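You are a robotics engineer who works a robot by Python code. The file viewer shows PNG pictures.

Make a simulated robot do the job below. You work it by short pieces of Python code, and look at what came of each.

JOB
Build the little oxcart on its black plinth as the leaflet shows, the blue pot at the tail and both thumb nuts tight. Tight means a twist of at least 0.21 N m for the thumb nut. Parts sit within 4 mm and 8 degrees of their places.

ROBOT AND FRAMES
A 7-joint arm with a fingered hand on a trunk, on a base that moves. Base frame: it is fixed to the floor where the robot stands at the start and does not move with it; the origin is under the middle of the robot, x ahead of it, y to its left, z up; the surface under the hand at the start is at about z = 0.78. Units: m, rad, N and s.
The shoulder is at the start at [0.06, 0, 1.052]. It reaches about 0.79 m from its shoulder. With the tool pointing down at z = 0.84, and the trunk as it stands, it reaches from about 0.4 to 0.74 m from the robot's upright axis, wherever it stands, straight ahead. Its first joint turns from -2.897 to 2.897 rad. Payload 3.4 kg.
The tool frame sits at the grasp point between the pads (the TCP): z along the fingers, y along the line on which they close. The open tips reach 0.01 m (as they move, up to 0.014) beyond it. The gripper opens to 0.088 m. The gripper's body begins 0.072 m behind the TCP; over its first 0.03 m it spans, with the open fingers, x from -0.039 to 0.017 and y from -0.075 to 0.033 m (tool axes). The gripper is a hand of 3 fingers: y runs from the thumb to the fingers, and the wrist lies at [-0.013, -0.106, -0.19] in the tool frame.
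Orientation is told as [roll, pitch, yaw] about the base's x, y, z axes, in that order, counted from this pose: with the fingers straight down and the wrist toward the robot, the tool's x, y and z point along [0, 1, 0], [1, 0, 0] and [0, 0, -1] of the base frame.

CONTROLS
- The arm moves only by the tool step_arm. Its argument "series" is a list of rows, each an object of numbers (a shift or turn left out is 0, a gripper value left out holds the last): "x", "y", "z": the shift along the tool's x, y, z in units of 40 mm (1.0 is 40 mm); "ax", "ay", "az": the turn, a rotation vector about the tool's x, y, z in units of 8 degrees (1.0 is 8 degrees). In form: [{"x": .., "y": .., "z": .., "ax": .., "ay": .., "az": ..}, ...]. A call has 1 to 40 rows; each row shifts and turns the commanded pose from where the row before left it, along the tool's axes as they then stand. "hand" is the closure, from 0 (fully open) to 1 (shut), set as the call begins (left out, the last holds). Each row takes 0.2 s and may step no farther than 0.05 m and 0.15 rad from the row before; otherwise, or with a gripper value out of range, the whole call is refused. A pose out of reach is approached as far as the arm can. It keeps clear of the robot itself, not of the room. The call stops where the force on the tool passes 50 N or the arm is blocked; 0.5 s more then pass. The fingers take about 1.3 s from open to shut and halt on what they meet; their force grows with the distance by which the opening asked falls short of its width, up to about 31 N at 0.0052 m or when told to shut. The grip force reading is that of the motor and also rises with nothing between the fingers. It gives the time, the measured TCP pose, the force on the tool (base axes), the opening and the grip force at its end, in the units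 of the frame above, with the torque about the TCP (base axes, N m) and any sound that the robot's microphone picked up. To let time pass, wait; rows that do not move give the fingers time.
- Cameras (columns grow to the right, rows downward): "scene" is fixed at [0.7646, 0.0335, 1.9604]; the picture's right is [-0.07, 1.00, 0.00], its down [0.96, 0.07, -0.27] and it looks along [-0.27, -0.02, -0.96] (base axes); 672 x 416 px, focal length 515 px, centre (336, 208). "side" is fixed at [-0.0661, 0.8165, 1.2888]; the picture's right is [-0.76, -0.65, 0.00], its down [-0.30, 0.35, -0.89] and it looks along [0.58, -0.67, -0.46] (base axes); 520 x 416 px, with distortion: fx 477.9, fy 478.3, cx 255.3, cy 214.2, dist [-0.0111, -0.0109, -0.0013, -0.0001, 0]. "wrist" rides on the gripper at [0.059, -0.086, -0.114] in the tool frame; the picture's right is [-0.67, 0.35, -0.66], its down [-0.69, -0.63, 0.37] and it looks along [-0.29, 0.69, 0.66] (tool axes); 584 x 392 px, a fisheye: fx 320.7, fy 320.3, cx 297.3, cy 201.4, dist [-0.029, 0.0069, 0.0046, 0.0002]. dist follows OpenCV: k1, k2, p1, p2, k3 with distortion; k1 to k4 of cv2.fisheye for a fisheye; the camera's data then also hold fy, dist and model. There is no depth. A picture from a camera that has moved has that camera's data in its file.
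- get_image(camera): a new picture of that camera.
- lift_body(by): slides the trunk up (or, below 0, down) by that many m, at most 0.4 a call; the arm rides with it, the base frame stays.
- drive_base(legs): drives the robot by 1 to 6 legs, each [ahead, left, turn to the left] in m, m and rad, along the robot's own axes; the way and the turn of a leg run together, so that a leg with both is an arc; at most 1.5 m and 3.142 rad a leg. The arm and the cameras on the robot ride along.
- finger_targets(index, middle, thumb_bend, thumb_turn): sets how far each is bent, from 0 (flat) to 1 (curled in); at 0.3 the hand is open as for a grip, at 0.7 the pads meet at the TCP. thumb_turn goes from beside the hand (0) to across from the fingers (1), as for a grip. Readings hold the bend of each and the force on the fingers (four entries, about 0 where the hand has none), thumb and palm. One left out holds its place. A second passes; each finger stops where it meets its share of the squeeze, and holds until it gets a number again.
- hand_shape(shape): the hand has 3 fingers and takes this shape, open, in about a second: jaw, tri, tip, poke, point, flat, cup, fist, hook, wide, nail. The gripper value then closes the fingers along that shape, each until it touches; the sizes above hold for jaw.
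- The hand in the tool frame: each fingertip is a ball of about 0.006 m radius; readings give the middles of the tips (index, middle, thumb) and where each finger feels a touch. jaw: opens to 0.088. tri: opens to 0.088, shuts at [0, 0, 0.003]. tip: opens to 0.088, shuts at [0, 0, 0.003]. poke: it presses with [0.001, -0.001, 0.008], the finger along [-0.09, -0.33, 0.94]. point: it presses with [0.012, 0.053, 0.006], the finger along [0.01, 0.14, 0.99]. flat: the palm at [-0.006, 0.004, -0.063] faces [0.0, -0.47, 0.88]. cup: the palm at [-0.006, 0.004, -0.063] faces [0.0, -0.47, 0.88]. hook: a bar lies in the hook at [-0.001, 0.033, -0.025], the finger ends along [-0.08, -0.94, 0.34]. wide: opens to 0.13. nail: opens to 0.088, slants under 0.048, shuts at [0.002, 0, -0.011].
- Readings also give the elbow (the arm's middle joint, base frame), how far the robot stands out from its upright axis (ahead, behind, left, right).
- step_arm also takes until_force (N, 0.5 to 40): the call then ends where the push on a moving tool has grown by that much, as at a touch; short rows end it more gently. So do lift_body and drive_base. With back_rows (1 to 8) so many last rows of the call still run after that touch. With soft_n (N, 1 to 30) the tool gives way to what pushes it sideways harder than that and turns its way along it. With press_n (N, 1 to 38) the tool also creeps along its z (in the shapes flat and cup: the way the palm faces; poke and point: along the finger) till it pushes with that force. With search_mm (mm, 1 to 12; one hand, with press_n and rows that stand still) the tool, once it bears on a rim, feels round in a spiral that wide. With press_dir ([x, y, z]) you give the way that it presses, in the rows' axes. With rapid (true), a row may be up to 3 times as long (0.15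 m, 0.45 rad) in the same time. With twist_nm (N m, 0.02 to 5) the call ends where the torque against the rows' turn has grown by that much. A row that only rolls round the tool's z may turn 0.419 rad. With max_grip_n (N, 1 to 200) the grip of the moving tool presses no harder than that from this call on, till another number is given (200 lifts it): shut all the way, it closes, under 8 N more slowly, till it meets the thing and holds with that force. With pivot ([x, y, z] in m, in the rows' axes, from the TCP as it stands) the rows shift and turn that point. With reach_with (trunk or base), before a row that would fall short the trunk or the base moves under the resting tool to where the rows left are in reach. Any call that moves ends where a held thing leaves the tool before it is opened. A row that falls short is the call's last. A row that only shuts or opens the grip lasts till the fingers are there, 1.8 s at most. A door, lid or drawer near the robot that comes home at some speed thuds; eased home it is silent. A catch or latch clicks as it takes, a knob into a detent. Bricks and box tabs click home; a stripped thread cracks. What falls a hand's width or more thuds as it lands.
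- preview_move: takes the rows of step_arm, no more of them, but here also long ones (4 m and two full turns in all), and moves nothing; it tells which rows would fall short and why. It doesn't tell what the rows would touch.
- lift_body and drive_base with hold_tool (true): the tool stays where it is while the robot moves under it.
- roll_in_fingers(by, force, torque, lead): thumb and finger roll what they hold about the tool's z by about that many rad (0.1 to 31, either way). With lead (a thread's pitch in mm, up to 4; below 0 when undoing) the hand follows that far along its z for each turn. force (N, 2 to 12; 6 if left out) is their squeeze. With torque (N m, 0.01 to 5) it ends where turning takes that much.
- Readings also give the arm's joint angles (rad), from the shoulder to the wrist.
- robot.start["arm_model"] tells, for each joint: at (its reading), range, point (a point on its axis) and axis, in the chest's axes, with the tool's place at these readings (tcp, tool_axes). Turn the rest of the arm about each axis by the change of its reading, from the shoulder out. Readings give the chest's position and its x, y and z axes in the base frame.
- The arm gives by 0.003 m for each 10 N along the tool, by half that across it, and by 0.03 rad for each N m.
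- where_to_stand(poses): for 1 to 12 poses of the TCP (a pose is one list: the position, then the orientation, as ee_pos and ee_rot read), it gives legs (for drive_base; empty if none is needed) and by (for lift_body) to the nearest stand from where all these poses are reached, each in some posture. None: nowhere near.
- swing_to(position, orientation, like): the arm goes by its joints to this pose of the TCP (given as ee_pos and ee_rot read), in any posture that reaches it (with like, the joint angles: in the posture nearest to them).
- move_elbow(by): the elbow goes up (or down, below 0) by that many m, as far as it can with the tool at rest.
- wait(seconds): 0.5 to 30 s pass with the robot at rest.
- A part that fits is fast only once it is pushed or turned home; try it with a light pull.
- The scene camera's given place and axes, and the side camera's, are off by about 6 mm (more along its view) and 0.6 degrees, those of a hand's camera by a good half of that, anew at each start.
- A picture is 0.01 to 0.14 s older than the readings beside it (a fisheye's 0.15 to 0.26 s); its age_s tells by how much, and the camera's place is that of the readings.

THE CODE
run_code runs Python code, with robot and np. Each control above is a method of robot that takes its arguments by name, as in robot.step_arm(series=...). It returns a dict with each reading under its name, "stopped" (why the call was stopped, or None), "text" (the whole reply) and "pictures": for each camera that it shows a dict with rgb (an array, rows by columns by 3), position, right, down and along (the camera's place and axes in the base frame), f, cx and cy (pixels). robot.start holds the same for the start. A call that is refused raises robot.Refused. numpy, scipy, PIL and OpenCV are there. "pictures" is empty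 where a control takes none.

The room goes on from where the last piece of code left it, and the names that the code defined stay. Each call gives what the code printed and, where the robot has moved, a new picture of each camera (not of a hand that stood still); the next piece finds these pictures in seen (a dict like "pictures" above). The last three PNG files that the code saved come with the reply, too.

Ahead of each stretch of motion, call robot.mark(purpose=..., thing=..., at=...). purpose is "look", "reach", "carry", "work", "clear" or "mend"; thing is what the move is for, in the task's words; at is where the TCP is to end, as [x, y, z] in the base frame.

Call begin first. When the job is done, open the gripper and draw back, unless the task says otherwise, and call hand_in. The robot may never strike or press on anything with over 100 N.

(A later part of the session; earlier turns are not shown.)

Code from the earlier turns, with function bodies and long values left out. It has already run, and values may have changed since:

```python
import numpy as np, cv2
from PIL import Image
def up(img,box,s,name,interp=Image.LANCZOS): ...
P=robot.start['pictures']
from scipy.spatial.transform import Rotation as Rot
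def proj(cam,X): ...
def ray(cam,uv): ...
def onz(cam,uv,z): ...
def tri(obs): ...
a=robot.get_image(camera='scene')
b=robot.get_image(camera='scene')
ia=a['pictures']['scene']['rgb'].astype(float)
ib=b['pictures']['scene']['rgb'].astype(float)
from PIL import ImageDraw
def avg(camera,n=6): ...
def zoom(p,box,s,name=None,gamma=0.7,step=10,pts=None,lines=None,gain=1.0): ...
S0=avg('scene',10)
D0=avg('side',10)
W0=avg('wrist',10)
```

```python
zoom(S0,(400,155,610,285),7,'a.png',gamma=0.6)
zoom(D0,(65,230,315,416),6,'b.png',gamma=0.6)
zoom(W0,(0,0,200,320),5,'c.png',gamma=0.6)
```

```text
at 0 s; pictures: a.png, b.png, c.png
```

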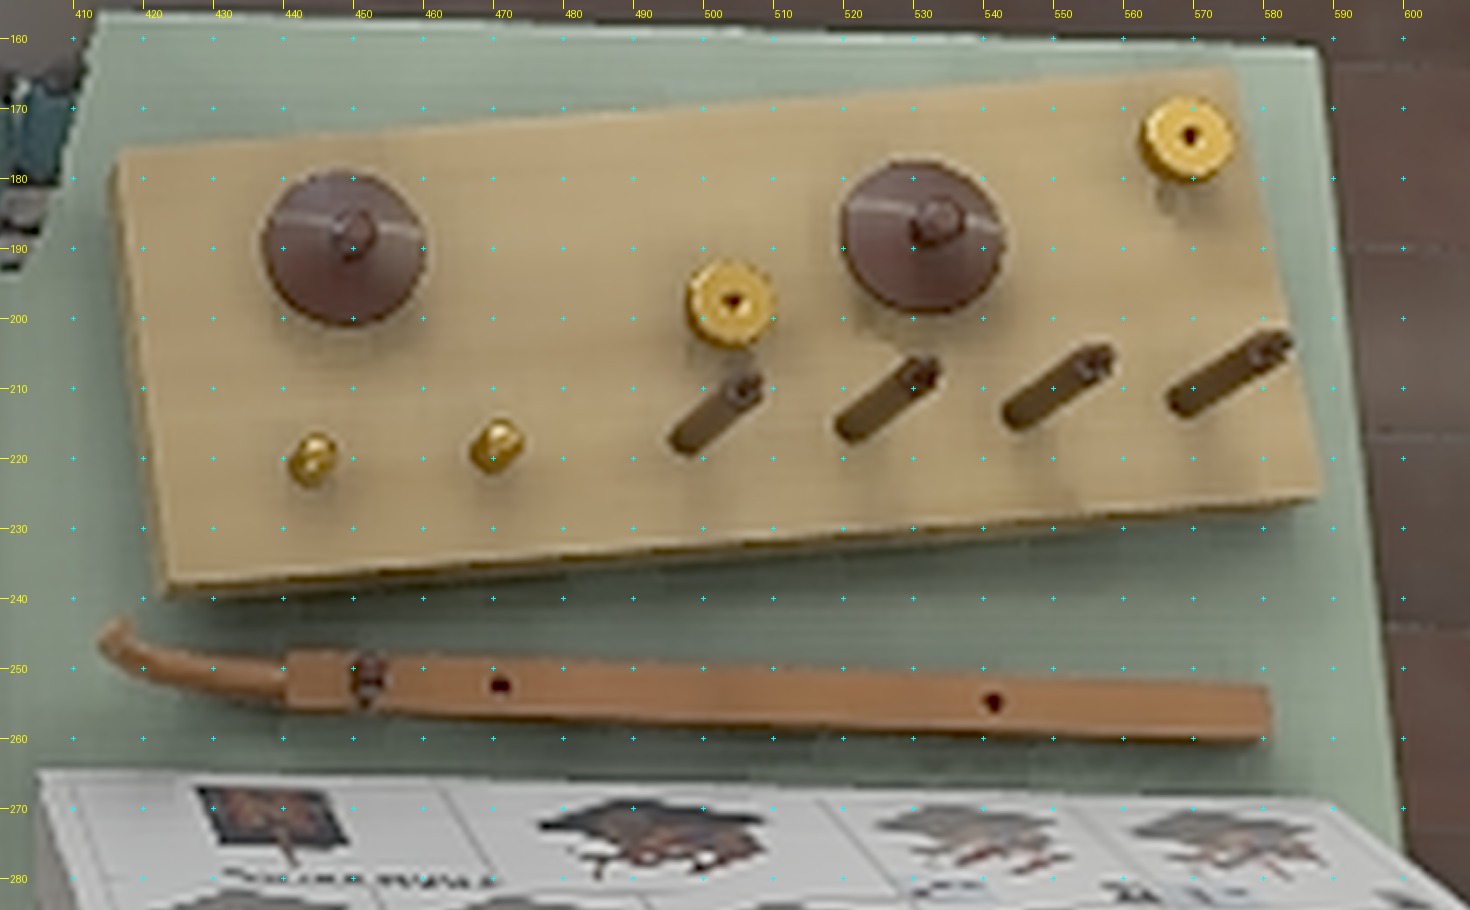

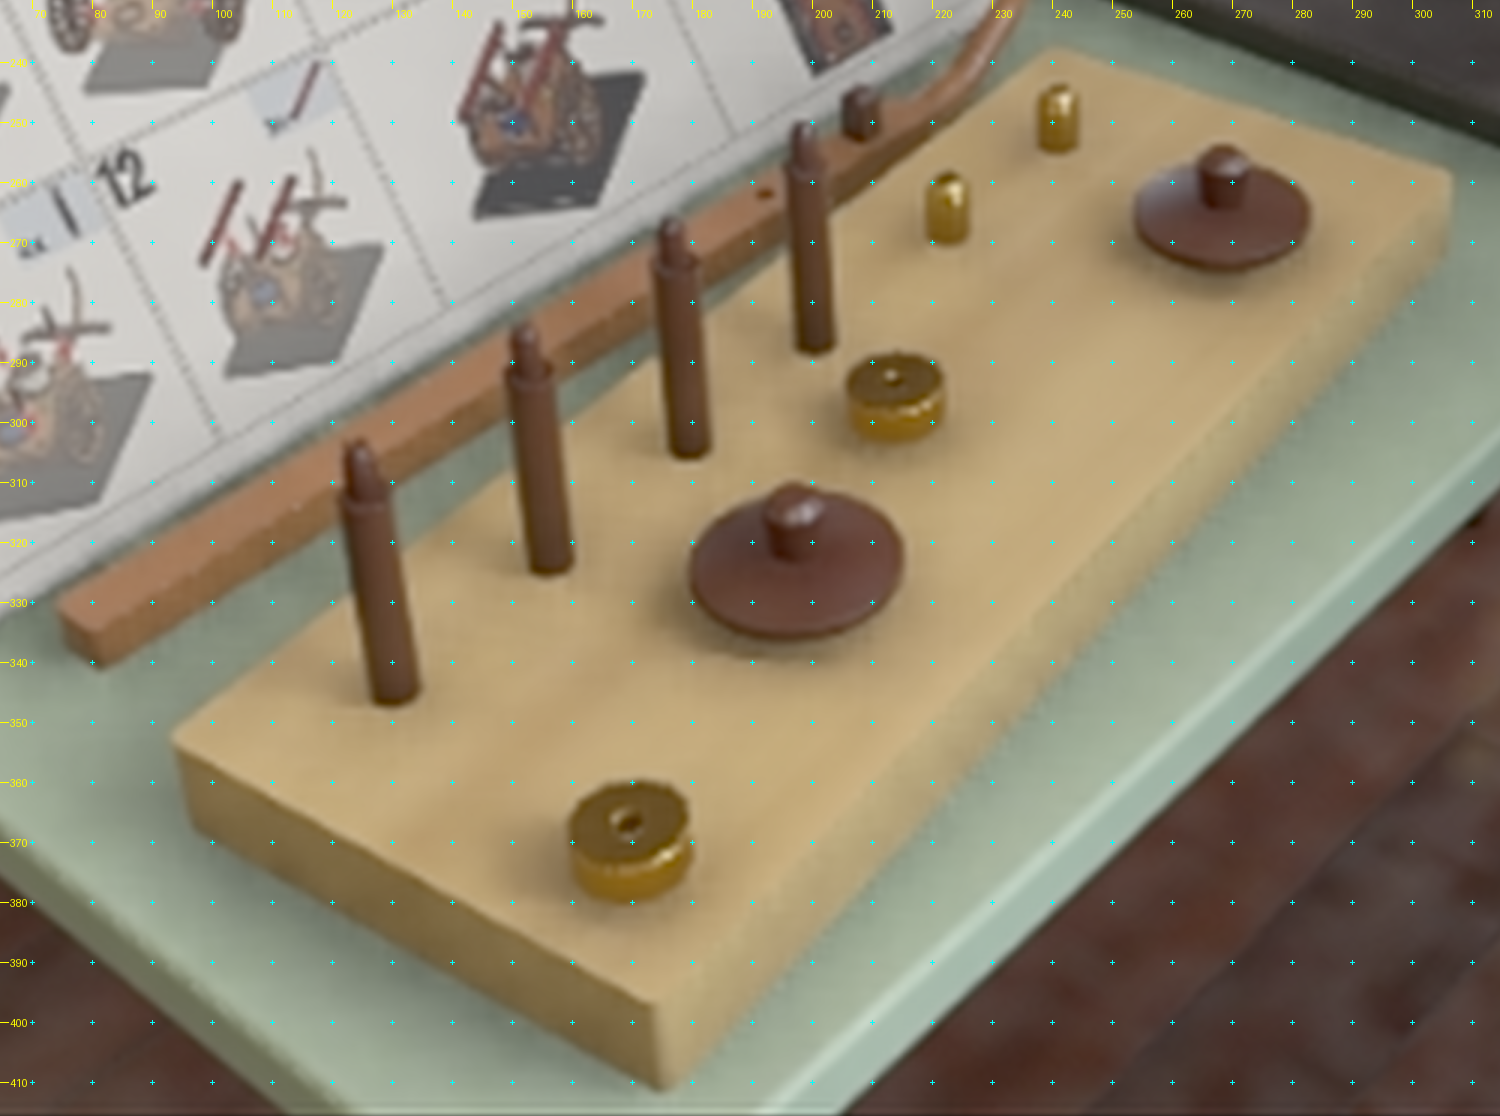

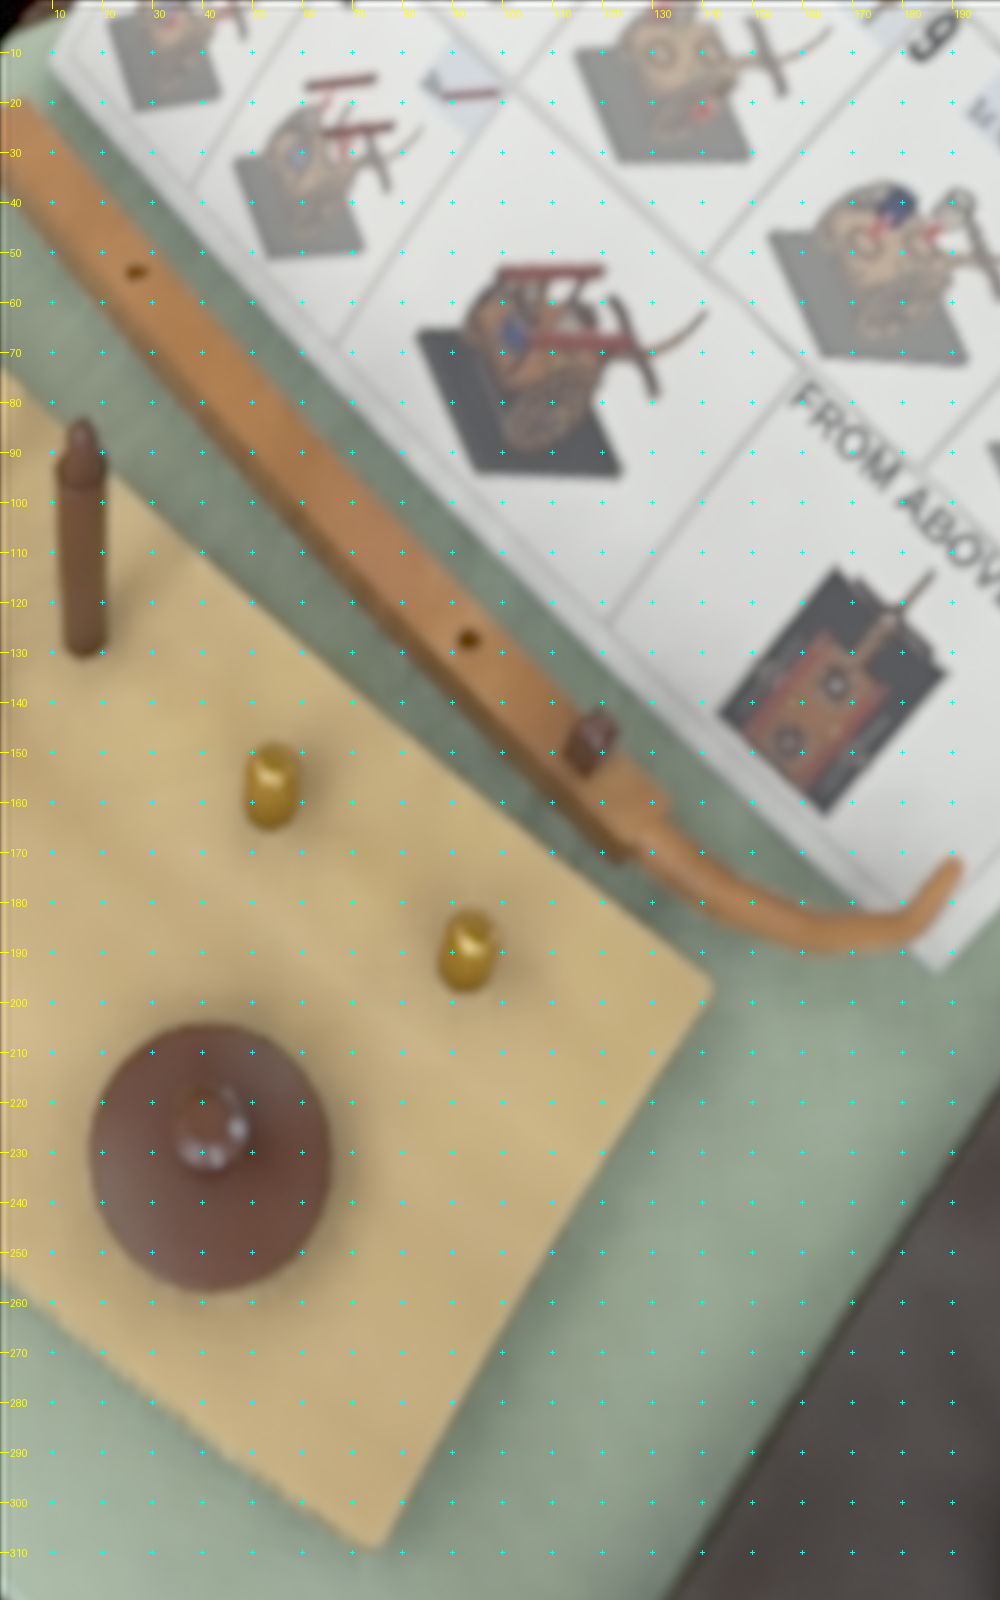

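```python
zoom(S0,(60,140,290,300),6.5,'a.png',gamma=0.6)
zoom(S0,(55,260,365,390),5,'b.png',gamma=0.6)
zoom(D0,(240,90,470,205),6.8,'c.png',gamma=0.6)
```

```text
at 0 s; pictures: a.png, b.png, c.png
```

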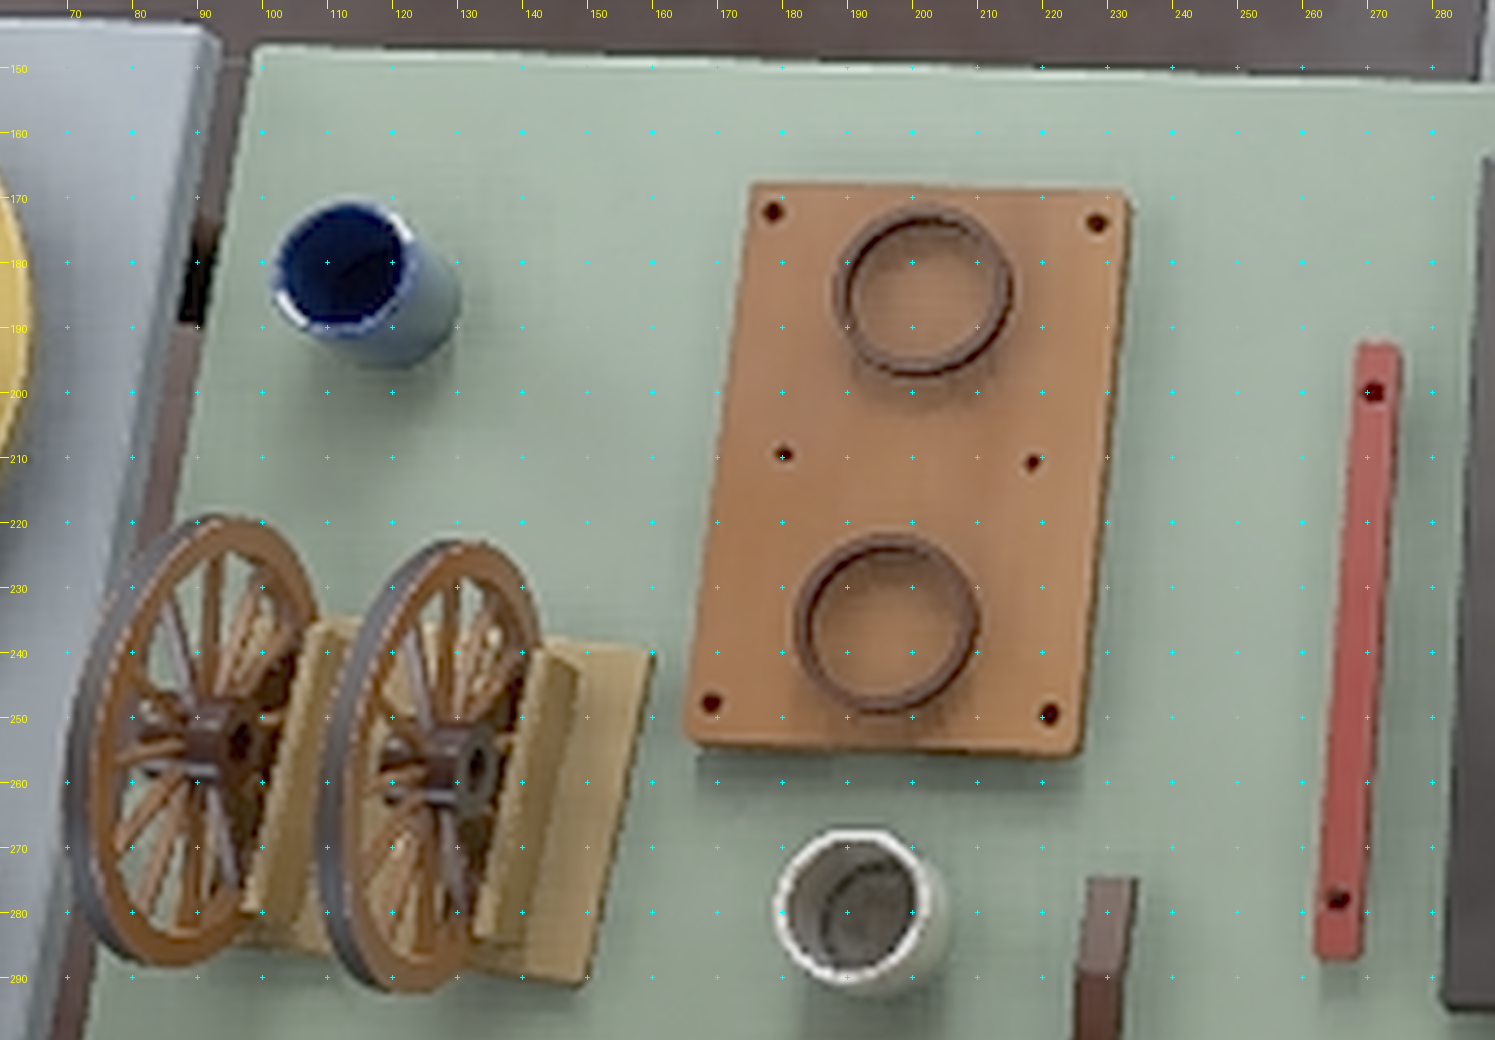

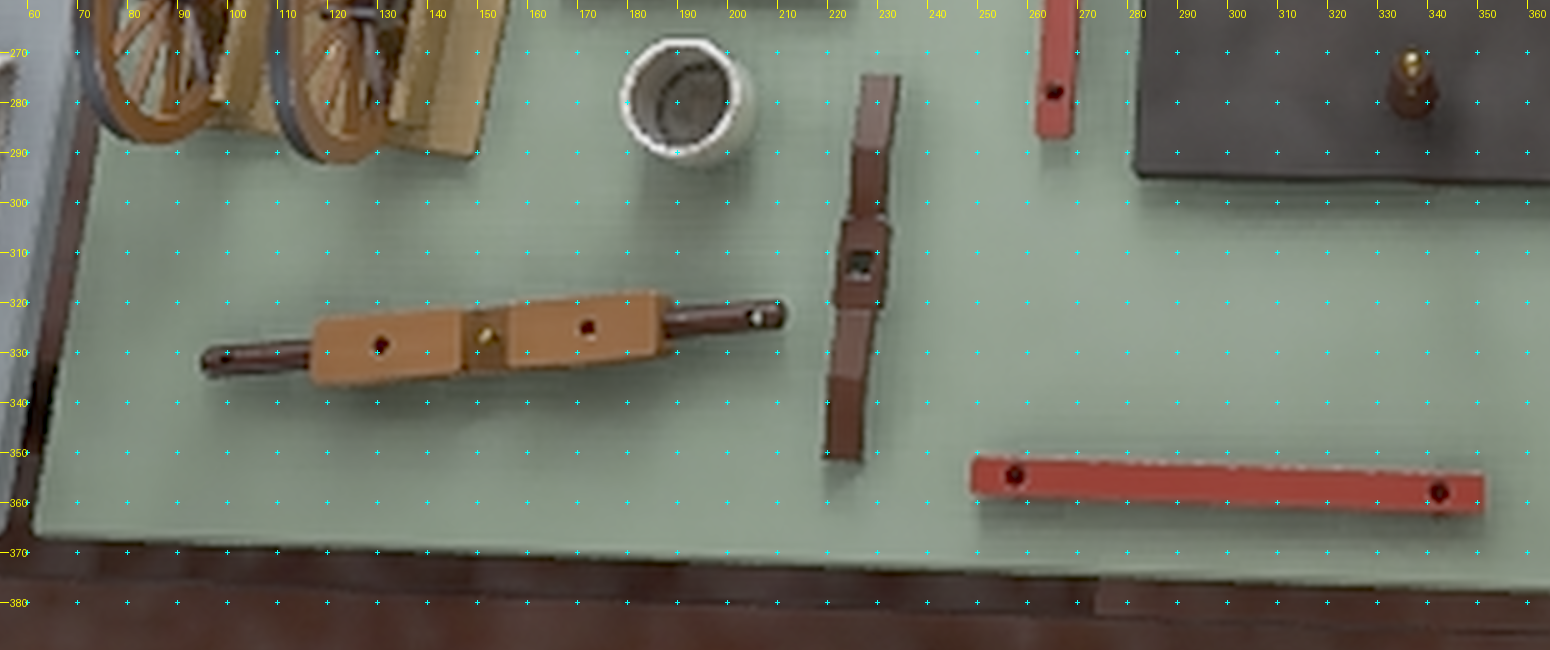

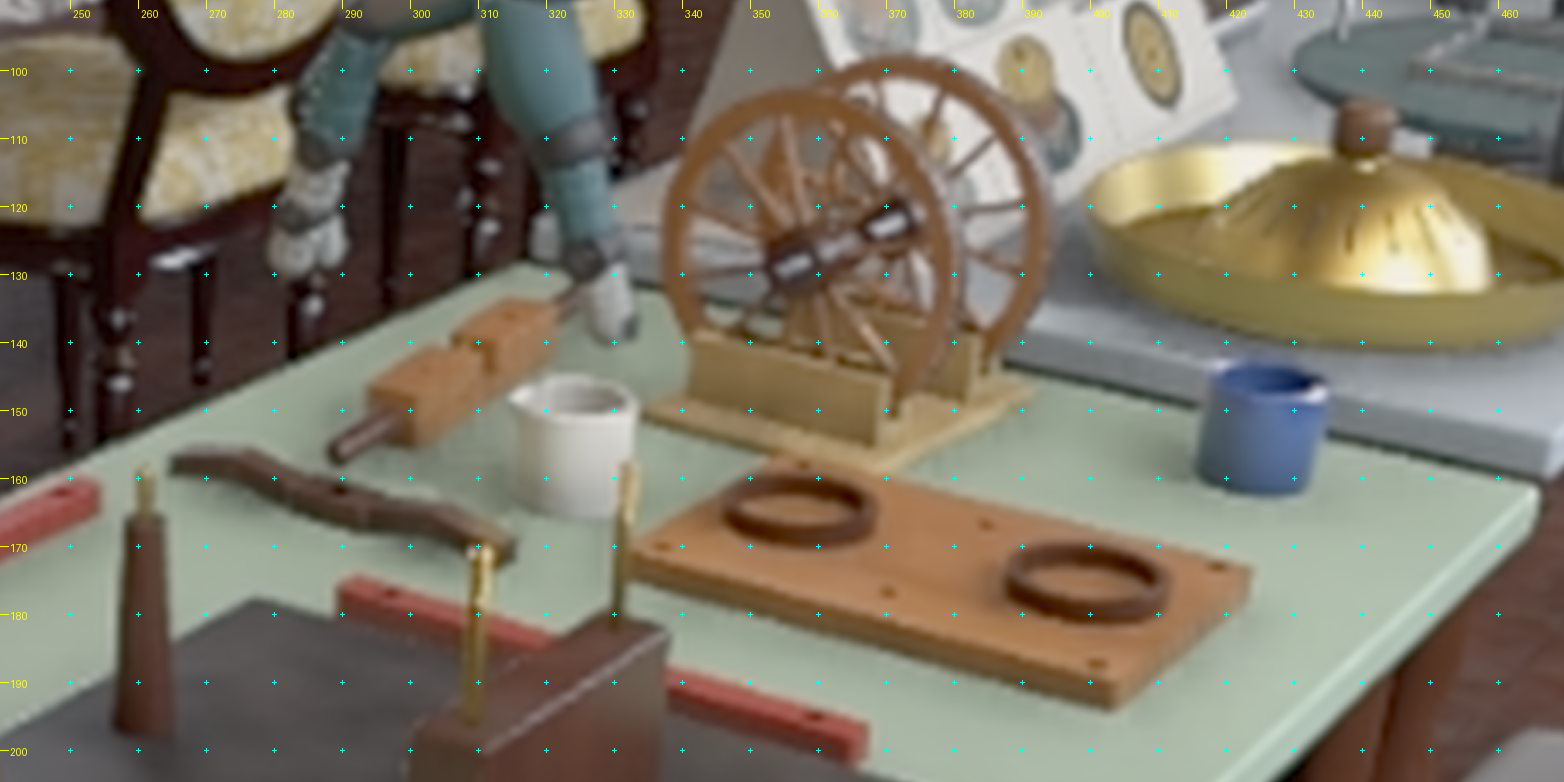

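```python
from scipy.optimize import least_squares
R0=np.array([[0,1,0],[1,0,0],[0,0,-1.]])  # columns: tool x,y,z in base
def Rof(rpy): return Rot.from_euler('xyz',rpy).as_matrix()@R0
def rpyof(R): return Rot.from_matrix(R@R0.T).as_euler('xyz')
def blob(p,uv,r=3,dark=True):
    img=(p['f32'] if 'f32' in p else p['rgb'].astype(float))
    g=img[...,0]*0.6+img[...,1]*0.3+img[...,2]*0.1
    u,v=uv
    for it in range(4):
        x0,y0=int(round(u)),int(round(v));k=int(np.ceil(r))+2
        Y,X=np.mgrid[y0-k:y0+k+1,x0-k:x0+k+1];w=g[y0-k:y0+k+1,x0-k:x0+k+1]
        d=np.hypot(X-u,Y-v);bg=np.median(w[(d>r-0.5)&(d<r+1)])
        a=np.clip((bg-w) if dark else (w-bg),0,None)*(d<=r);a=np.clip(a-0.2*a.max(),0,None)
        u,v=(a*X).sum()/a.sum(),(a*Y).sum()/a.sum()
    return (round(u,2),round(v,2))
def corr(p,e):
    # e: 3 shifts (camera axes), 3 turns (camera axes)
    A=np.array([p['right'],p['down'],p['along']]).T
    U,_,Vt=np.linalg.svd(A);A=U@Vt
    B=A@Rot.from_rotvec(e[3:6]).as_matrix()
    q=dict(p);q['position']=p['position']+A@e[:3];q['right'],q['down'],q['along']=B.T
    return q
IM={'S':S0,'D':D0,'W0':W0}
OBS={}
def ob(name,sig=0.4,**kw):
    for k,v in kw.items(): OBS.setdefault(name,{})[k]=(np.array(v,float),sig)
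B=lambda im,uv,r=2.6: blob(IM[im],uv,r)
ob('poleA',0.3,S=B('S',(471,252.4)),D=B('D',(192.1,261.8)),W0=B('W0',(93.3,127.4),4))
ob('poleB',0.3,S=B('S',(541.5,254.7)),W0=B('W0',(26.8,53.9),4))
ob('nut1',0.4,S=B('S',(504.3,197.4)),D=(213.8,292.7))
ob('nut2',0.4,S=B('S',(569.5,173.8)),D=(169.1,366.6))
for n,s,d in [('dk1',(178.5,172.1),(418.7,172.8)),('dk2',(228.4,173.9),(400.9,187.2)),('dk3',(169,247.7),(357.8,157.8)),('dk4',(221.2,249.4),(337.1,169.9)),('dkR',(180.3,209.5),(384.6,166.7)),('dkL',(218.5,210.7),(370.2,176.7)),
   ('r1a',(271,199.9),(359.5,194.9)),('r1b',(265.4,278),(297.1,176.8)),('r2a',(257.6,354.6),(248.7,162)),('axR',(130.7,328.3),(314.3,135.7)),('axL',(172,325),(302.7,144))]:
    ob(n,0.3,S=B('S',s),D=B('D',d,2.2))
ob('r2b',0.4,S=B('S',(342.4,357.9)),W0=(309.3,168.5))
ob('yoke',0.5,S=(226.3,312.3),D=(289.6,161.6))
ob('sLt',0.6,S=(359.7,194.3),D=(310.4,169.5))
ob('sLb',0.6,S=(358.4,202.5),D=(309.2,195.5),W0=(240.5,317.3))
ob('sRt',0.6,S=(316.8,193.5),D=(332.3,157.8),W0=(340,355.3))
ob('sRb',0.6,S=(318.3,201.6),D=(330.5,181.7),W0=(301.5,355.6))
ob('post',0.6,S=(337,271),D=(261,158),W0=(333.5,223))
ob('bd1',0.7,S=(416.8,175.8),D=(306.5,258.7),W0=(75,309.5))
ob('bd2',0.7,S=(423,237.5),D=(240.5,237.2),W0=(142.5,197))
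ob('bd3',0.7,S=(588.3,225.3),D=(93,352.3))
ob('bd4',0.7,S=(575.5,164),D=(173.7,396.5))
ob('leaf',0.7,S=(404.8,264.5),W0=(186.8,194.5))
ob('pl1',0.7,S=(288,163.8),D=(387.5,209.3))
ob('pl2',0.7,S=(391,165.7),D=(335,256.5),W0=(108,367.5))
ob('pl3',0.7,S=(392,295.5),W0=(233,172))
ob('pl4',0.7,S=(281.5,293.3),D=(277,177.3))
ob('st1t',0.7,S=(506.7,208.8),D=(198.2,250.3),W0=(15.7,84.5))
ob('st2t',0.7,S=(532.2,206.7),D=(176.5,266))
ob('st3t',0.7,S=(557,205),D=(152,283.3))
ob('st4t',0.7,S=(582.3,203),D=(124.3,303.3))
ob('pin1t',0.7,S=(444.7,218.7),D=(241.2,244.7),W0=(94,186))
ob('pin2t',0.7,S=(471.3,217),D=(222.8,259.5),W0=(54.3,152.5))
ob('lid1t',0.7,S=(450,187.5),D=(268.4,255.7),W0=(41,222.5))
ob('lid2t',0.7,S=(533.8,185.7),D=(196.8,312.6))
ob('poletip',0.8,S=(416.5,243.5),D=(236.8,202),W0=(191,171.5))
ob('tab1',0.8,S=(99,146.5),D=(466,161))
ob('tab2',0.8,S=(60.5,366.5),D=(317,128))
SAMEZ=[['dk1','dk2','dk3','dk4','dkR','dkL'],['r1a','r1b','r2a','r2b'],['axR','axL'],['poleA','poleB'],['nut1','nut2'],['sLt','sRt'],['sLb','sRb'],['bd1','bd2','bd3','bd4'],['pl1','pl2','pl3','pl4'],['st1t','st2t','st3t','st4t'],['pin1t','pin2t'],['lid1t','lid2t'],['tab1','tab2']]
VERT=[('sLt','sLb'),('sRt','sRb')]
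KNOWN=[]  # (image, uv, X, sig)
FIX=[] # (name, axis, value, sig)
E={'S':np.zeros(6),'D':np.zeros(6),'W':np.zeros(6)}
def ba(verbose=True,wn=(0.0004,0.001)):
    global PT,EW
    names=[n for n in OBS if len(OBS[n])>=2 or any(n in g for g in SAMEZ)]
    wk=[k for k in IM if k[0]=='W']
    X0=[]
    for n in names:
        o=[(corr(IM[k],E[k[0]]),v[0]) for k,v in OBS[n].items()]
        X0.append(tri(o)[0] if len(o)>1 else onz(o[0][0],o[0][1],0.8)[0])
    x0=np.r_[E['S'],E['D'],E['W'],np.zeros(6*len(wk)),np.ravel(X0)]
    idx={n:i for i,n in enumerate(names)}
    byim={k:[(idx[n],)+OBS[n][k] for n in names if k in OBS[n]] for k in IM}
    def unpack(x):
        e={'S':x[:6],'D':x[6:12],'W':x[12:18]};ew={k:x[18+6*i:24+6*i] for i,k in enumerate(wk)}
        C={k:corr(IM[k],e[k[0]]+(ew[k] if k in ew else 0)) for k in IM}
        return e,ew,C,x[18+6*len(wk):].reshape(-1,3)
    def f(x):
        e,ew,C,X=unpack(x);r=[]
        for k,L in byim.items():
            if L: r.append(((proj(C[k],X[[l[0] for l in L]])-np.array([l[1] for l in L]))/np.array([l[2] for l in L])[:,None]).ravel())
        for k,uv,Xk,s in KNOWN: r.append((proj(C[k],Xk)[0]-uv)/s)
        for g in SAMEZ:
            z=np.array([X[idx[n],2] for n in g if n in idx]);r.append((z-z.mean())/0.0002)
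        for a,b in VERT: r.append((X[idx[a],:2]-X[idx[b],:2])/0.0002)
        for n,ax,val,s in FIX: r.append([(X[idx[n],ax]-val)/s])
        r.append(e['S']/np.array([.004,.004,.007,.007,.007,.007]));r.append(e['D']/np.array([.004,.004,.007,.007,.007,.007]));r.append(e['W']/np.array([.002,.002,.003,.004,.004,.004]))
        for k in ew: r.append(ew[k]/np.array([wn[0]]*3+[wn[1]]*3))
        return np.concatenate(r)
    s=least_squares(f,x0,loss='soft_l1',f_scale=2,x_scale=0.001)
    e,EW,C,X=unpack(s.x);E.update(e);PT={n:X[i] for n,i in idx.items()}
    cov=np.linalg.inv(s.jac.T@s.jac);sd=np.sqrt(np.diag(cov))
    print('cost',round(s.cost,1),'n',len(s.fun)-len(s.x))
    for i,k in enumerate('SDW'): print(k,np.round(E[k][:3]*1000,1),np.round(np.degrees(E[k][3:]),2),'sd',np.round(sd[6*i:6*i+3]*1000,1),np.round(np.degrees(sd[6*i+3:6*i+6]),2))
    for n in names:
        if verbose is True or (verbose and n in verbose):
            j=18+6*len(wk)+3*idx[n]
            print(n,np.round(PT[n],4),np.round(sd[j:j+3]*1000,1),{k:np.round(proj(C[k],PT[n])[0]-v[0],1).tolist() for k,v in OBS[n].items()})
    for k,uv,Xk,sg in KNOWN:
        if verbose is True: print('known',k,np.round(proj(C[k],Xk)[0]-uv,1))
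    return C
def cal(p):
    k={None:'S','radial':'D','fisheye':'W'}[p.get('model')]
    return corr(p,E[k])
C=ba()
st=robot.start
def tips(r): return np.array(r['ee_pos'])+np.array(r['fingertips'])@Rof(r['ee_rot']).T
T=tips(st)
for k in C: print(k,proj(C[k],T))
zoom(W0,(190,150,400,392),5,'a.png',pts=proj(C['W0'],T))
zoom(D0,(265,90,350,150),14,'b.png',pts=proj(C['D'],T))
zoom(S0,(375,150,430,205),16,'c.png',pts=proj(C['S'],T))
```

```text
cost 94.1 n 110
S [-0.9 -2.7  2.8] [-0.02 -0.43 -0.17] sd [3.2 3.6 5.7] [0.2  0.16 0.18]
D [-0.2 -1.7 -6.6] [-0.33  0.22 -0.2 ] sd [2.9 3.  5.2] [0.16 0.17 0.17]
W [-0.1 -0.3  2.1] [-0.23 -0.47 -0.02] sd [1.8 1.8 2.8] [0.2  0.22 0.16]
poleA [0.5175 0.3165 0.7898] [2.8 2.5 3.6] {'S': [-0.2, -0.1], 'D': [-0.1, 0.1], 'W0': [0.0, -0.1]}
poleB [0.5112 0.4778 0.7898] [2.9 3.1 3.6] {'S': [0.0, -0.1], 'W0': [0.0, -0.0]}
nut1 [0.3895 0.3848 0.8191] [2.7 2.6 3.4] {'S': [-0.2, -0.0], 'D': [-0.1, 0.1]}
nut2 [0.3203 0.5379 0.819 ] [2.7 3.  3.4] {'S': [0.1, -0.1], 'D': [0.0, -0.1]}
dk1 [ 0.3735 -0.3868  0.7867] [3.5 4.7 4.3] {'S': [-0.2, 0.1], 'D': [-0.1, 1.6]}
dk2 [ 0.3689 -0.2649  0.7866] [3.3 4.  4.3] {'S': [0.3, 0.1], 'D': [0.3, -1.6]}
dk3 [ 0.5582 -0.3789  0.7866] [3.8 4.6 4.3] {'S': [0.1, -0.2], 'D': [-0.1, -2.0]}
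dk4 [ 0.554  -0.257   0.7866] [3.6 4.  4.3] {'S': [0.4, 0.2], 'D': [0.6, -2.3]}
dkR [ 0.4654 -0.368   0.7867] [3.6 4.6 4.3] {'S': [-0.2, 0.0], 'D': [-0.1, 1.3]}
dkL [ 0.4619 -0.2775  0.7867] [3.4 4.  4.3] {'S': [-0.2, -0.0], 'D': [-0.1, 1.3]}
r1a [ 0.4259 -0.1556  0.7834] [3.2 3.5 4.1] {'S': [0.4, 0.3], 'D': [0.6, -0.7]}
r1b [ 0.6113 -0.1477  0.7834] [3.6 3.5 4.1] {'S': [0.4, 0.2], 'D': [0.4, -1.6]}
r2a [ 0.7799 -0.1468  0.7835] [4.3 3.6 4.1] {'S': [-0.1, 0.1], 'D': [0.1, 1.5]}
axR [ 0.7458 -0.426   0.8074] [4.5 5.1 4.4] {'S': [-0.1, -0.3], 'D': [-0.5, -0.1]}
axL [ 0.7319 -0.337   0.8074] [4.3 4.6 4.4] {'S': [-0.0, -0.0], 'D': [-0.0, 0.2]}
r2b [0.7732 0.0389 0.7835] [4.1 3.  4.1] {'S': [-0.3, 0.3], 'W0': [-0.7, 0.2]}
yoke [ 0.6942 -0.2267  0.7882] [4.1 4.  4.5] {'S': [-0.1, -0.2], 'D': [-0.3, 0.0]}
sLt [0.4375 0.0506 0.9177] [2.7 2.5 3.1] {'S': [-0.2, 0.1], 'D': [-0.0, 0.5]}
sLb [0.4375 0.0506 0.8592] [2.7 2.5 3.4] {'S': [0.1, -0.4], 'D': [-0.4, 0.2], 'W0': [0.2, 0.1]}
sRt [ 0.4418 -0.0389  0.9176] [2.8 2.8 3.1] {'S': [0.3, -0.2], 'D': [-0.2, -0.0], 'W0': [0.3, -0.4]}
sRb [ 0.4419 -0.0389  0.8592] [2.8 2.8 3.4] {'S': [-0.1, -0.4], 'D': [-0.5, 0.5], 'W0': [0.2, 0.7]}
post [0.599  0.0149 0.8919] [3.3 2.7 3.4] {'S': [-0.1, -0.1], 'D': [0.2, 0.4], 'W0': [0.1, -0.3]}
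bd1 [0.3463 0.1825 0.8038] [2.6 2.3 3.5] {'S': [-1.0, 0.0], 'D': [0.2, 0.2], 'W0': [-0.2, -0.3]}
bd2 [0.4939 0.2048 0.8038] [2.9 2.4 3.5] {'S': [0.3, -0.1], 'D': [-0.1, 0.1], 'W0': [0.2, 0.1]}
bd3 [0.4361 0.5819 0.8038] [3.1 3.3 3.5] {'S': [0.1, -0.4], 'D': [-0.2, -0.3]}
bd4 [0.2886 0.559  0.8038] [2.8 3.2 3.5] {'S': [-0.2, 0.0], 'D': [-0.1, 0.1]}
leaf [0.5553 0.1675 0.7792] [3.3 2.5 4.4] {'S': [-0.2, -0.0], 'W0': [-0.1, -0.1]}
pl1 [ 0.3346 -0.1246  0.7922] [3.2 3.6 3.8] {'S': [-0.3, 0.1], 'D': [-0.1, 0.6]}
pl2 [0.3204 0.1217 0.7922] [2.7 2.4 3.8] {'S': [-0.8, -0.2], 'D': [0.4, -0.7], 'W0': [-0.4, -0.4]}
pl3 [0.6297 0.1406 0.7922] [3.5 2.7 3.8] {'S': [-0.0, -0.1], 'W0': [0.0, -0.0]}
pl4 [ 0.6441 -0.1068  0.7922] [3.8 3.5 3.8] {'S': [0.1, 0.2], 'D': [0.2, -0.0]}
st1t [0.4337 0.3733 0.8774] [2.6 2.5 3.1] {'S': [0.5, -0.1], 'D': [0.0, -0.3], 'W0': [0.1, 0.1]}
st2t [0.425  0.4277 0.8775] [2.8 2.8 3.1] {'S': [0.1, 0.0], 'D': [0.0, -0.0]}
st3t [0.4174 0.4815 0.8775] [2.8 2.9 3.1] {'S': [0.1, 0.1], 'D': [0.1, 0.0]}
st4t [0.409  0.5364 0.8775] [2.9 3.1 3.1] {'S': [0.1, 0.2], 'D': [0.1, 0.1]}
pin1t [0.4514 0.2493 0.8234] [2.7 2.3 3.4] {'S': [0.2, 0.0], 'D': [-0.0, 0.1], 'W0': [0.1, 0.1]}
pin2t [0.4427 0.3084 0.8234] [2.7 2.4 3.4] {'S': [-0.3, -0.1], 'D': [-0.1, -0.1], 'W0': [-0.1, -0.1]}
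lid1t [0.3799 0.2582 0.8336] [2.6 2.3 3.4] {'S': [0.3, 0.2], 'D': [-0.8, -0.1], 'W0': [-0.0, 0.5]}
lid2t [0.3605 0.4487 0.8336] [2.8 2.8 3.4] {'S': [0.1, -0.2], 'D': [-0.0, -0.2]}
poletip [0.5232 0.1827 0.8659] [3.  2.4 3.5] {'S': [0.7, 0.2], 'D': [-0.1, -0.2], 'W0': [0.1, 0.4]}
tab1 [ 0.3172 -0.5977  0.7768] [4.2 6.6 5.2] {'S': [-0.2, -0.3], 'D': [-0.4, 0.5]}
tab2 [ 0.8373 -0.5779  0.7768] [5.5 6.6 5.2] {'S': [-0.2, -0.4], 'D': [-0.7, -0.3]}
S [[399.80134353 189.74772609]
 [392.57798224 189.69675944]
 [399.76782253 140.44239347]]
D [[282.95035748 125.06986076]
 [287.14492999 124.40935848]
 [329.79385529 135.31377399]]
W0 [[313.20182144 189.84244798]
 [326.20491214 206.7051116 ]
 [239.27593827 352.23636844]]
at 0 s; pictures: a.png, b.png, c.png
```

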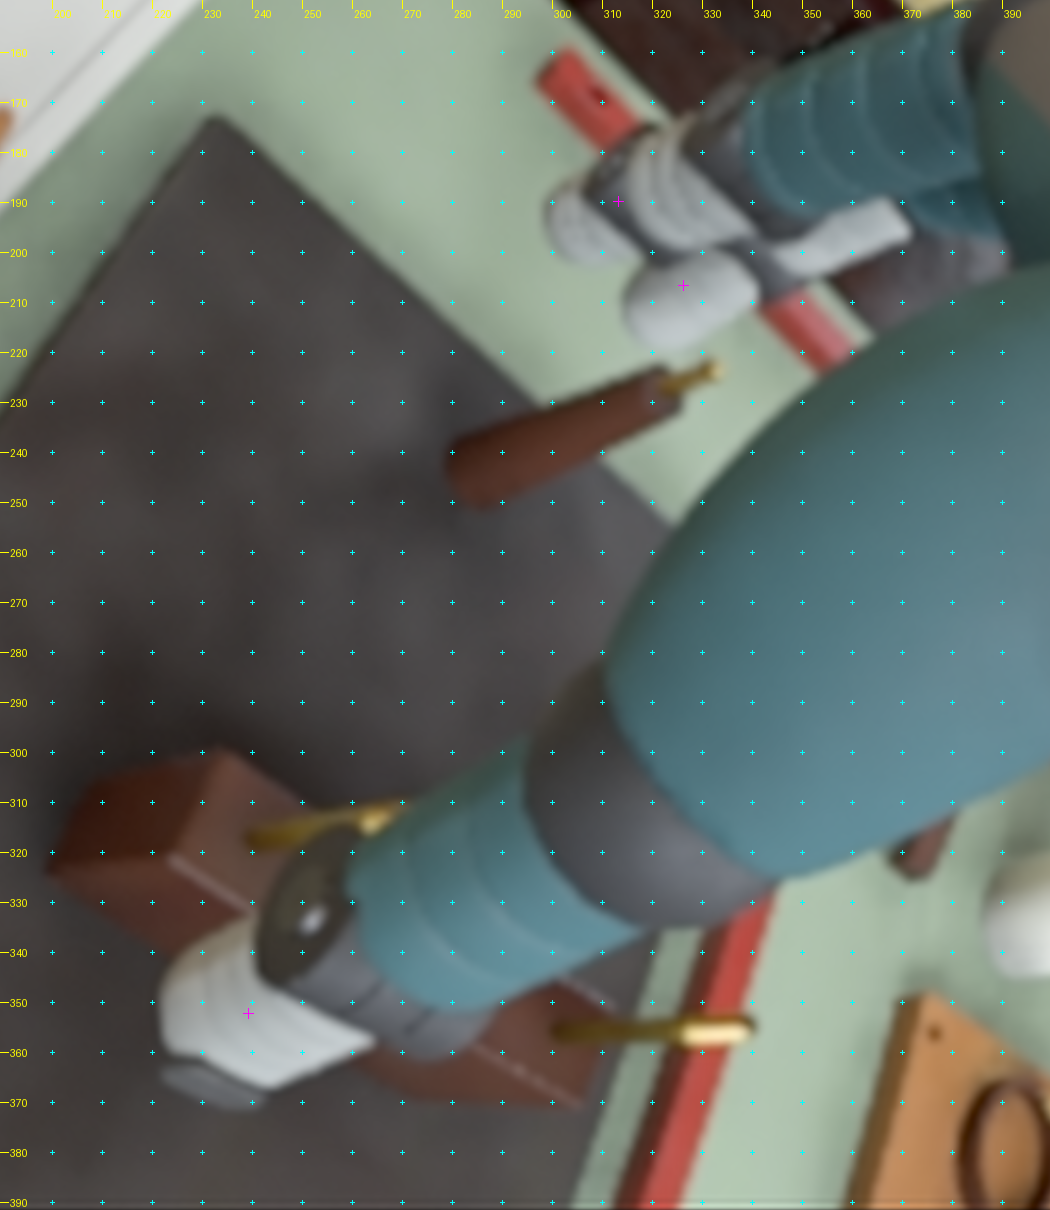

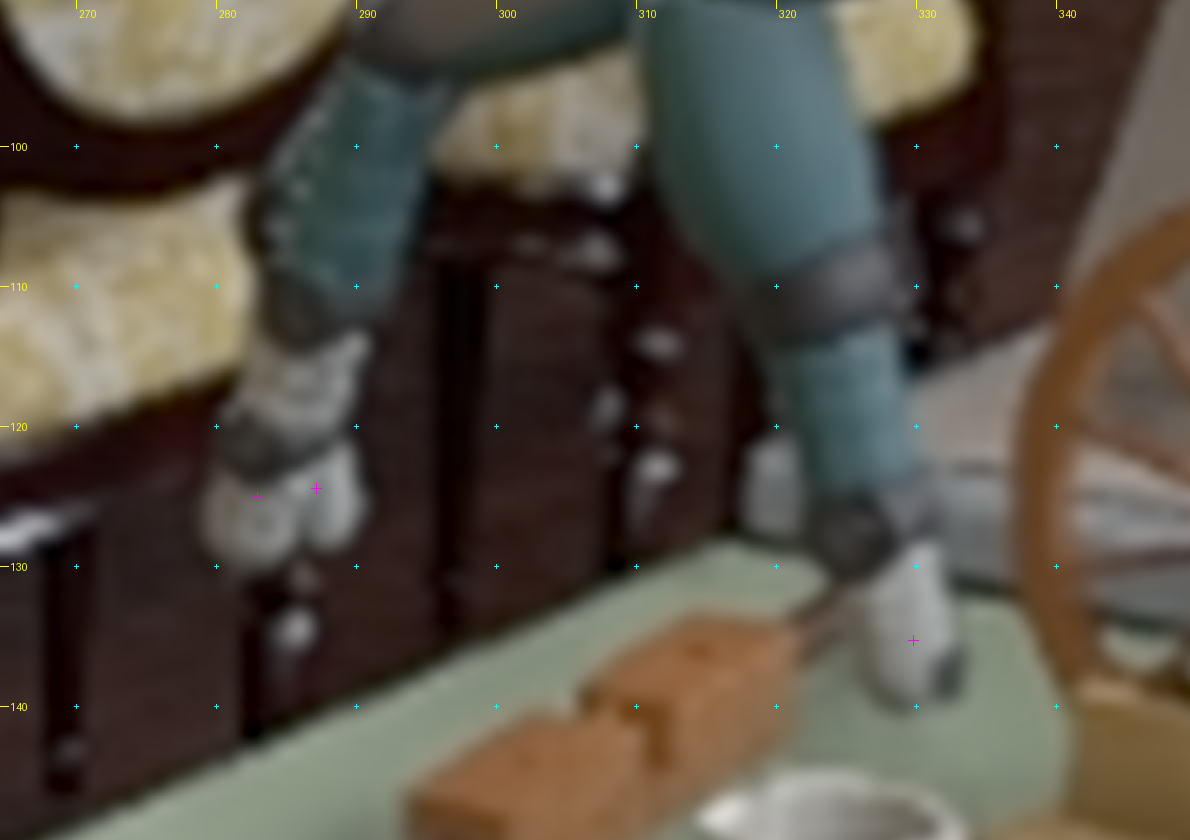

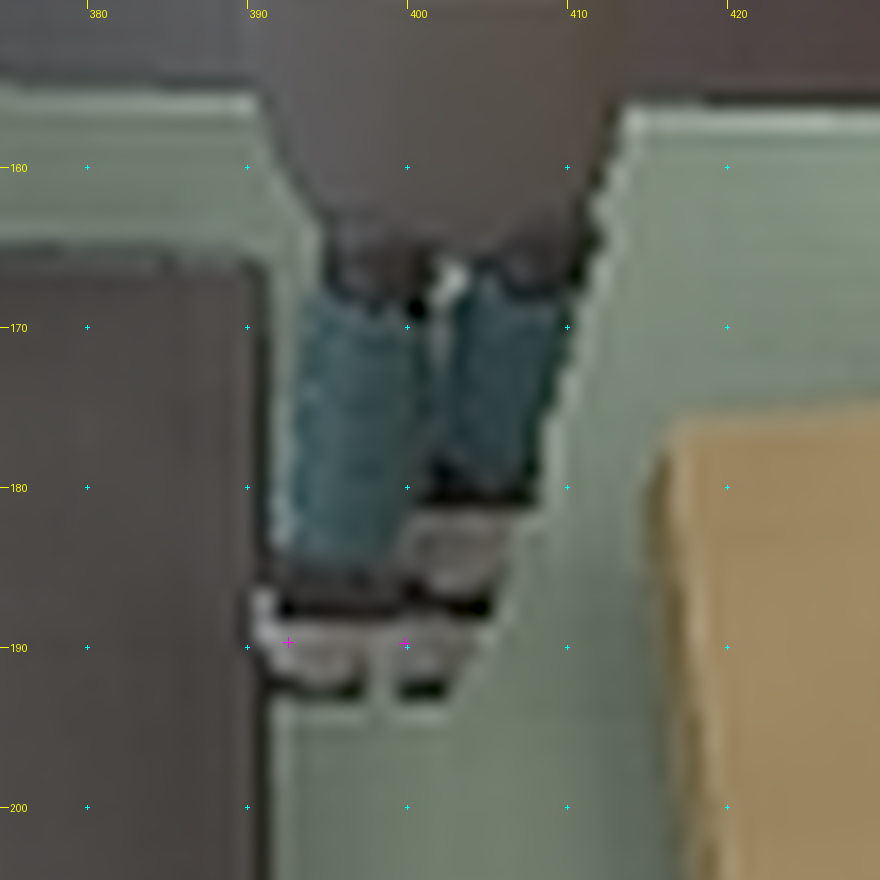

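```python
for n,d in [('dk1',(418.7,172.8)),('dk2',(400.9,187.2)),('dk3',(357.8,157.8)),('dk4',(337.1,169.9)),('dkR',(384.6,166.7)),('dkL',(370.2,176.7)),('r1a',(359.5,194.9)),('r1b',(297.1,176.8)),('r2a',(248.7,162)),('axR',(314.3,135.8)),('axL',(302.3,144))]:
    ob(n,0.35,D=d)
KNOWN[:]=[('S',np.array([401.2,190.3]),T[0],0.7),('S',np.array([394.5,190.3]),T[1],0.7),('D',np.array([282.3,126.5]),T[0],0.7),('D',np.array([287,125.5]),T[1],0.7),('D',np.array([329.5,136.3]),T[2],0.7),
 ('W0',np.array([309.5,192]),T[0],2),('W0',np.array([325,209.5]),T[1],2),('W0',np.array([236,353]),T[2],3)]
C=ba()
d=lambda a,b:np.round(np.linalg.norm(PT[a]-PT[b])*1000,1)
for a,b in [('poleA','poleB'),('dkR','dkL'),('axR','axL'),('sLb','sRb'),('dk1','dk2'),('dk1','dk3'),('dk2','dk4'),('dk1','dkR'),('dk3','dkR'),('r1a','r1b'),('r2a','r2b'),('pl1','pl2'),('pl2','pl3')]: print(a,b,d(a,b))
```

```text
cost 17.5 n 126
S [-3.5 -2.7  2.3] [ 0.   -0.39 -0.15] sd [2.8 3.1 4.9] [0.17 0.15 0.16]
D [ 2.1 -3.  -2.2] [-0.21  0.09  0.02] sd [2.5 2.1 4.3] [0.13 0.15 0.14]
W [ 0.2 -0.7  0.4] [-0.13  0.01 -0.04] sd [0.8 0.9 1.3] [0.16 0.15 0.15]
poleA [0.5185 0.3144 0.7932] [1.2 1.2 1.6] {'S': [-0.1, 0.0], 'D': [-0.0, 0.1], 'W0': [-0.0, 0.0]}
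poleB [0.5121 0.4747 0.7932] [1.4 2.  1.7] {'S': [-0.1, -0.1], 'W0': [-0.0, -0.1]}
nut1 [0.3906 0.3825 0.8222] [1.3 1.6 1.6] {'S': [-0.1, 0.0], 'D': [-0.0, 0.1]}
nut2 [0.3216 0.5352 0.8221] [1.6 2.1 1.6] {'S': [0.1, -0.0], 'D': [0.0, -0.1]}
dk1 [ 0.3751 -0.3859  0.7931] [1.8 3.  2. ] {'S': [0.0, 0.1], 'D': [0.1, 0.1]}
dk2 [ 0.3704 -0.2659  0.7931] [1.5 2.4 2. ] {'S': [-0.0, -0.0], 'D': [-0.0, -0.0]}
dk3 [ 0.5593 -0.3788  0.7931] [1.9 3.  2. ] {'S': [-0.0, -0.1], 'D': [-0.1, -0.0]}
dk4 [ 0.5544 -0.2583  0.7931] [1.7 2.4 2. ] {'S': [-0.0, 0.0], 'D': [0.0, 0.2]}
dkR [ 0.4667 -0.3671  0.7931] [1.8 2.9 2. ] {'S': [0.1, 0.1], 'D': [0.2, -0.1]}
dkL [ 0.4631 -0.2771  0.7931] [1.6 2.5 2. ] {'S': [0.0, 0.0], 'D': [0.0, -0.2]}
r1a [ 0.4275 -0.1571  0.7925] [1.3 1.9 1.8] {'S': [-0.1, -0.0], 'D': [-0.1, 0.1]}
r1b [ 0.6116 -0.1493  0.7925] [1.7 1.9 1.8] {'S': [-0.1, -0.2], 'D': [-0.3, -0.0]}
r2a [ 0.7795 -0.1471  0.7925] [2.3 2.1 1.9] {'S': [0.1, 0.1], 'D': [0.2, 0.0]}
axR [ 0.7461 -0.4278  0.807 ] [2.6 3.5 2.4] {'S': [0.0, 0.1], 'D': [0.1, 0.1]}
axL [ 0.7313 -0.3392  0.807 ] [2.4 3.  2.4] {'S': [-0.1, -0.1], 'D': [-0.3, -0.1]}
r2b [0.7722 0.0374 0.7925] [2.2 1.5 1.8] {'S': [-0.0, -0.1], 'W0': [0.0, -0.1]}
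yoke [ 0.6945 -0.2276  0.7915] [2.2 2.5 2.6] {'S': [-0.0, -0.0], 'D': [-0.0, 0.0]}
sLt [0.4384 0.0492 0.9199] [0.9 1.  1.2] {'S': [0.0, 0.3], 'D': [0.1, 0.4]}
sLb [0.4384 0.0492 0.8617] [0.9 1.  1.5] {'S': [0.3, -0.2], 'D': [-0.2, 0.1], 'W0': [0.2, 0.2]}
sRt [ 0.4428 -0.0407  0.9199] [1.  1.4 1.2] {'S': [0.3, 0.1], 'D': [0.0, -0.3], 'W0': [0.1, -0.6]}
sRb [ 0.4429 -0.0406  0.8617] [1.  1.4 1.5] {'S': [-0.1, -0.2], 'D': [-0.2, 0.3], 'W0': [0.1, 0.7]}
post [0.5999 0.0133 0.8955] [1.5 1.3 1.5] {'S': [0.0, 0.1], 'D': [0.2, -0.0], 'W0': [-0.0, -0.1]}
bd1 [0.3476 0.1812 0.807 ] [1.1 1.1 1.7] {'S': [-0.7, 0.2], 'D': [0.4, -0.0], 'W0': [-0.2, -0.3]}
bd2 [0.4949 0.2032 0.807 ] [1.3 1.1 1.7] {'S': [0.6, 0.0], 'D': [-0.1, 0.0], 'W0': [0.2, 0.2]}
bd3 [0.4373 0.5788 0.807 ] [2.  2.4 1.7] {'S': [0.0, -0.3], 'D': [-0.2, -0.2]}
bd4 [0.29   0.5563 0.807 ] [1.8 2.3 1.7] {'S': [-0.2, 0.1], 'D': [-0.0, 0.1]}
leaf [0.5561 0.1657 0.7837] [1.7 1.2 2.9] {'S': [0.0, 0.0], 'W0': [0.0, 0.0]}
pl1 [ 0.336  -0.1251  0.7954] [1.7 2.3 1.9] {'S': [0.0, 0.3], 'D': [0.3, 0.2]}
pl2 [0.3218 0.1207 0.7954] [1.2 1.1 1.9] {'S': [-0.4, -0.0], 'D': [0.6, -1.0], 'W0': [-0.4, -0.4]}
pl3 [0.631  0.1387 0.7954] [1.9 1.3 1.9] {'S': [0.1, 0.4], 'W0': [-0.2, 0.3]}
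pl4 [ 0.6446 -0.1081  0.7954] [2.1 2.2 1.9] {'S': [0.2, 0.3], 'D': [0.5, -0.1]}
st1t [0.4343 0.3711 0.8803] [1.2 1.5 1.3] {'S': [0.6, -0.1], 'D': [0.1, -0.2], 'W0': [0.1, 0.1]}
st2t [0.4259 0.4252 0.8803] [1.6 1.9 1.4] {'S': [0.1, 0.0], 'D': [0.0, -0.1]}
st3t [0.4183 0.4788 0.8803] [1.7 2.  1.4] {'S': [0.1, 0.1], 'D': [0.1, 0.1]}
st4t [0.4099 0.5335 0.8804] [1.8 2.2 1.4] {'S': [-0.0, 0.2], 'D': [0.1, 0.2]}
pin1t [0.4524 0.2477 0.8265] [1.1 1.2 1.6] {'S': [0.5, 0.1], 'D': [0.0, 0.1], 'W0': [0.1, 0.2]}
pin2t [0.4437 0.3064 0.8265] [1.2 1.3 1.6] {'S': [-0.1, -0.0], 'D': [-0.0, -0.1], 'W0': [-0.1, -0.1]}
lid1t [0.3809 0.2566 0.8366] [1.1 1.2 1.6] {'S': [0.5, 0.3], 'D': [-0.7, -0.2], 'W0': [-0.0, 0.6]}
lid2t [0.3616 0.4463 0.8366] [1.7 2.  1.6] {'S': [0.1, -0.1], 'D': [0.0, -0.1]}
poletip [0.5239 0.1813 0.8691] [1.4 1.1 1.9] {'S': [1.0, 0.2], 'D': [-0.2, -0.3], 'W0': [0.1, 0.5]}
tab1 [ 0.3185 -0.5974  0.7793] [2.7 4.8 3.3] {'S': [0.0, 0.1], 'D': [0.1, 0.1]}
tab2 [ 0.8371 -0.5785  0.7793] [3.6 4.8 3.3] {'S': [-0.1, -0.2], 'D': [-0.3, -0.1]}
known S [-0.4 -0.4]
known S [-1.  -0.5]
known D [ 0.2 -0.3]
known D [-0.2  0.1]
known D [0.1 0.1]
known W0 [ 0.3 -0.9]
known W0 [-2.4 -1.7]
known W0 [ 0.7 -1.4]
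poleA poleB 160.4
dkR dkL 90.1
axR axL 89.8
sLb sRb 89.9
dk1 dk2 120.1
dk1 dk3 184.3
dk2 dk4 184.2
dk1 dkR 93.5
dk3 dkR 93.3
r1a r1b 184.3
r2a r2b 184.7
pl1 pl2 246.2
pl2 pl3 309.8
at 0 s; pictures: none, as the robot has not moved
```

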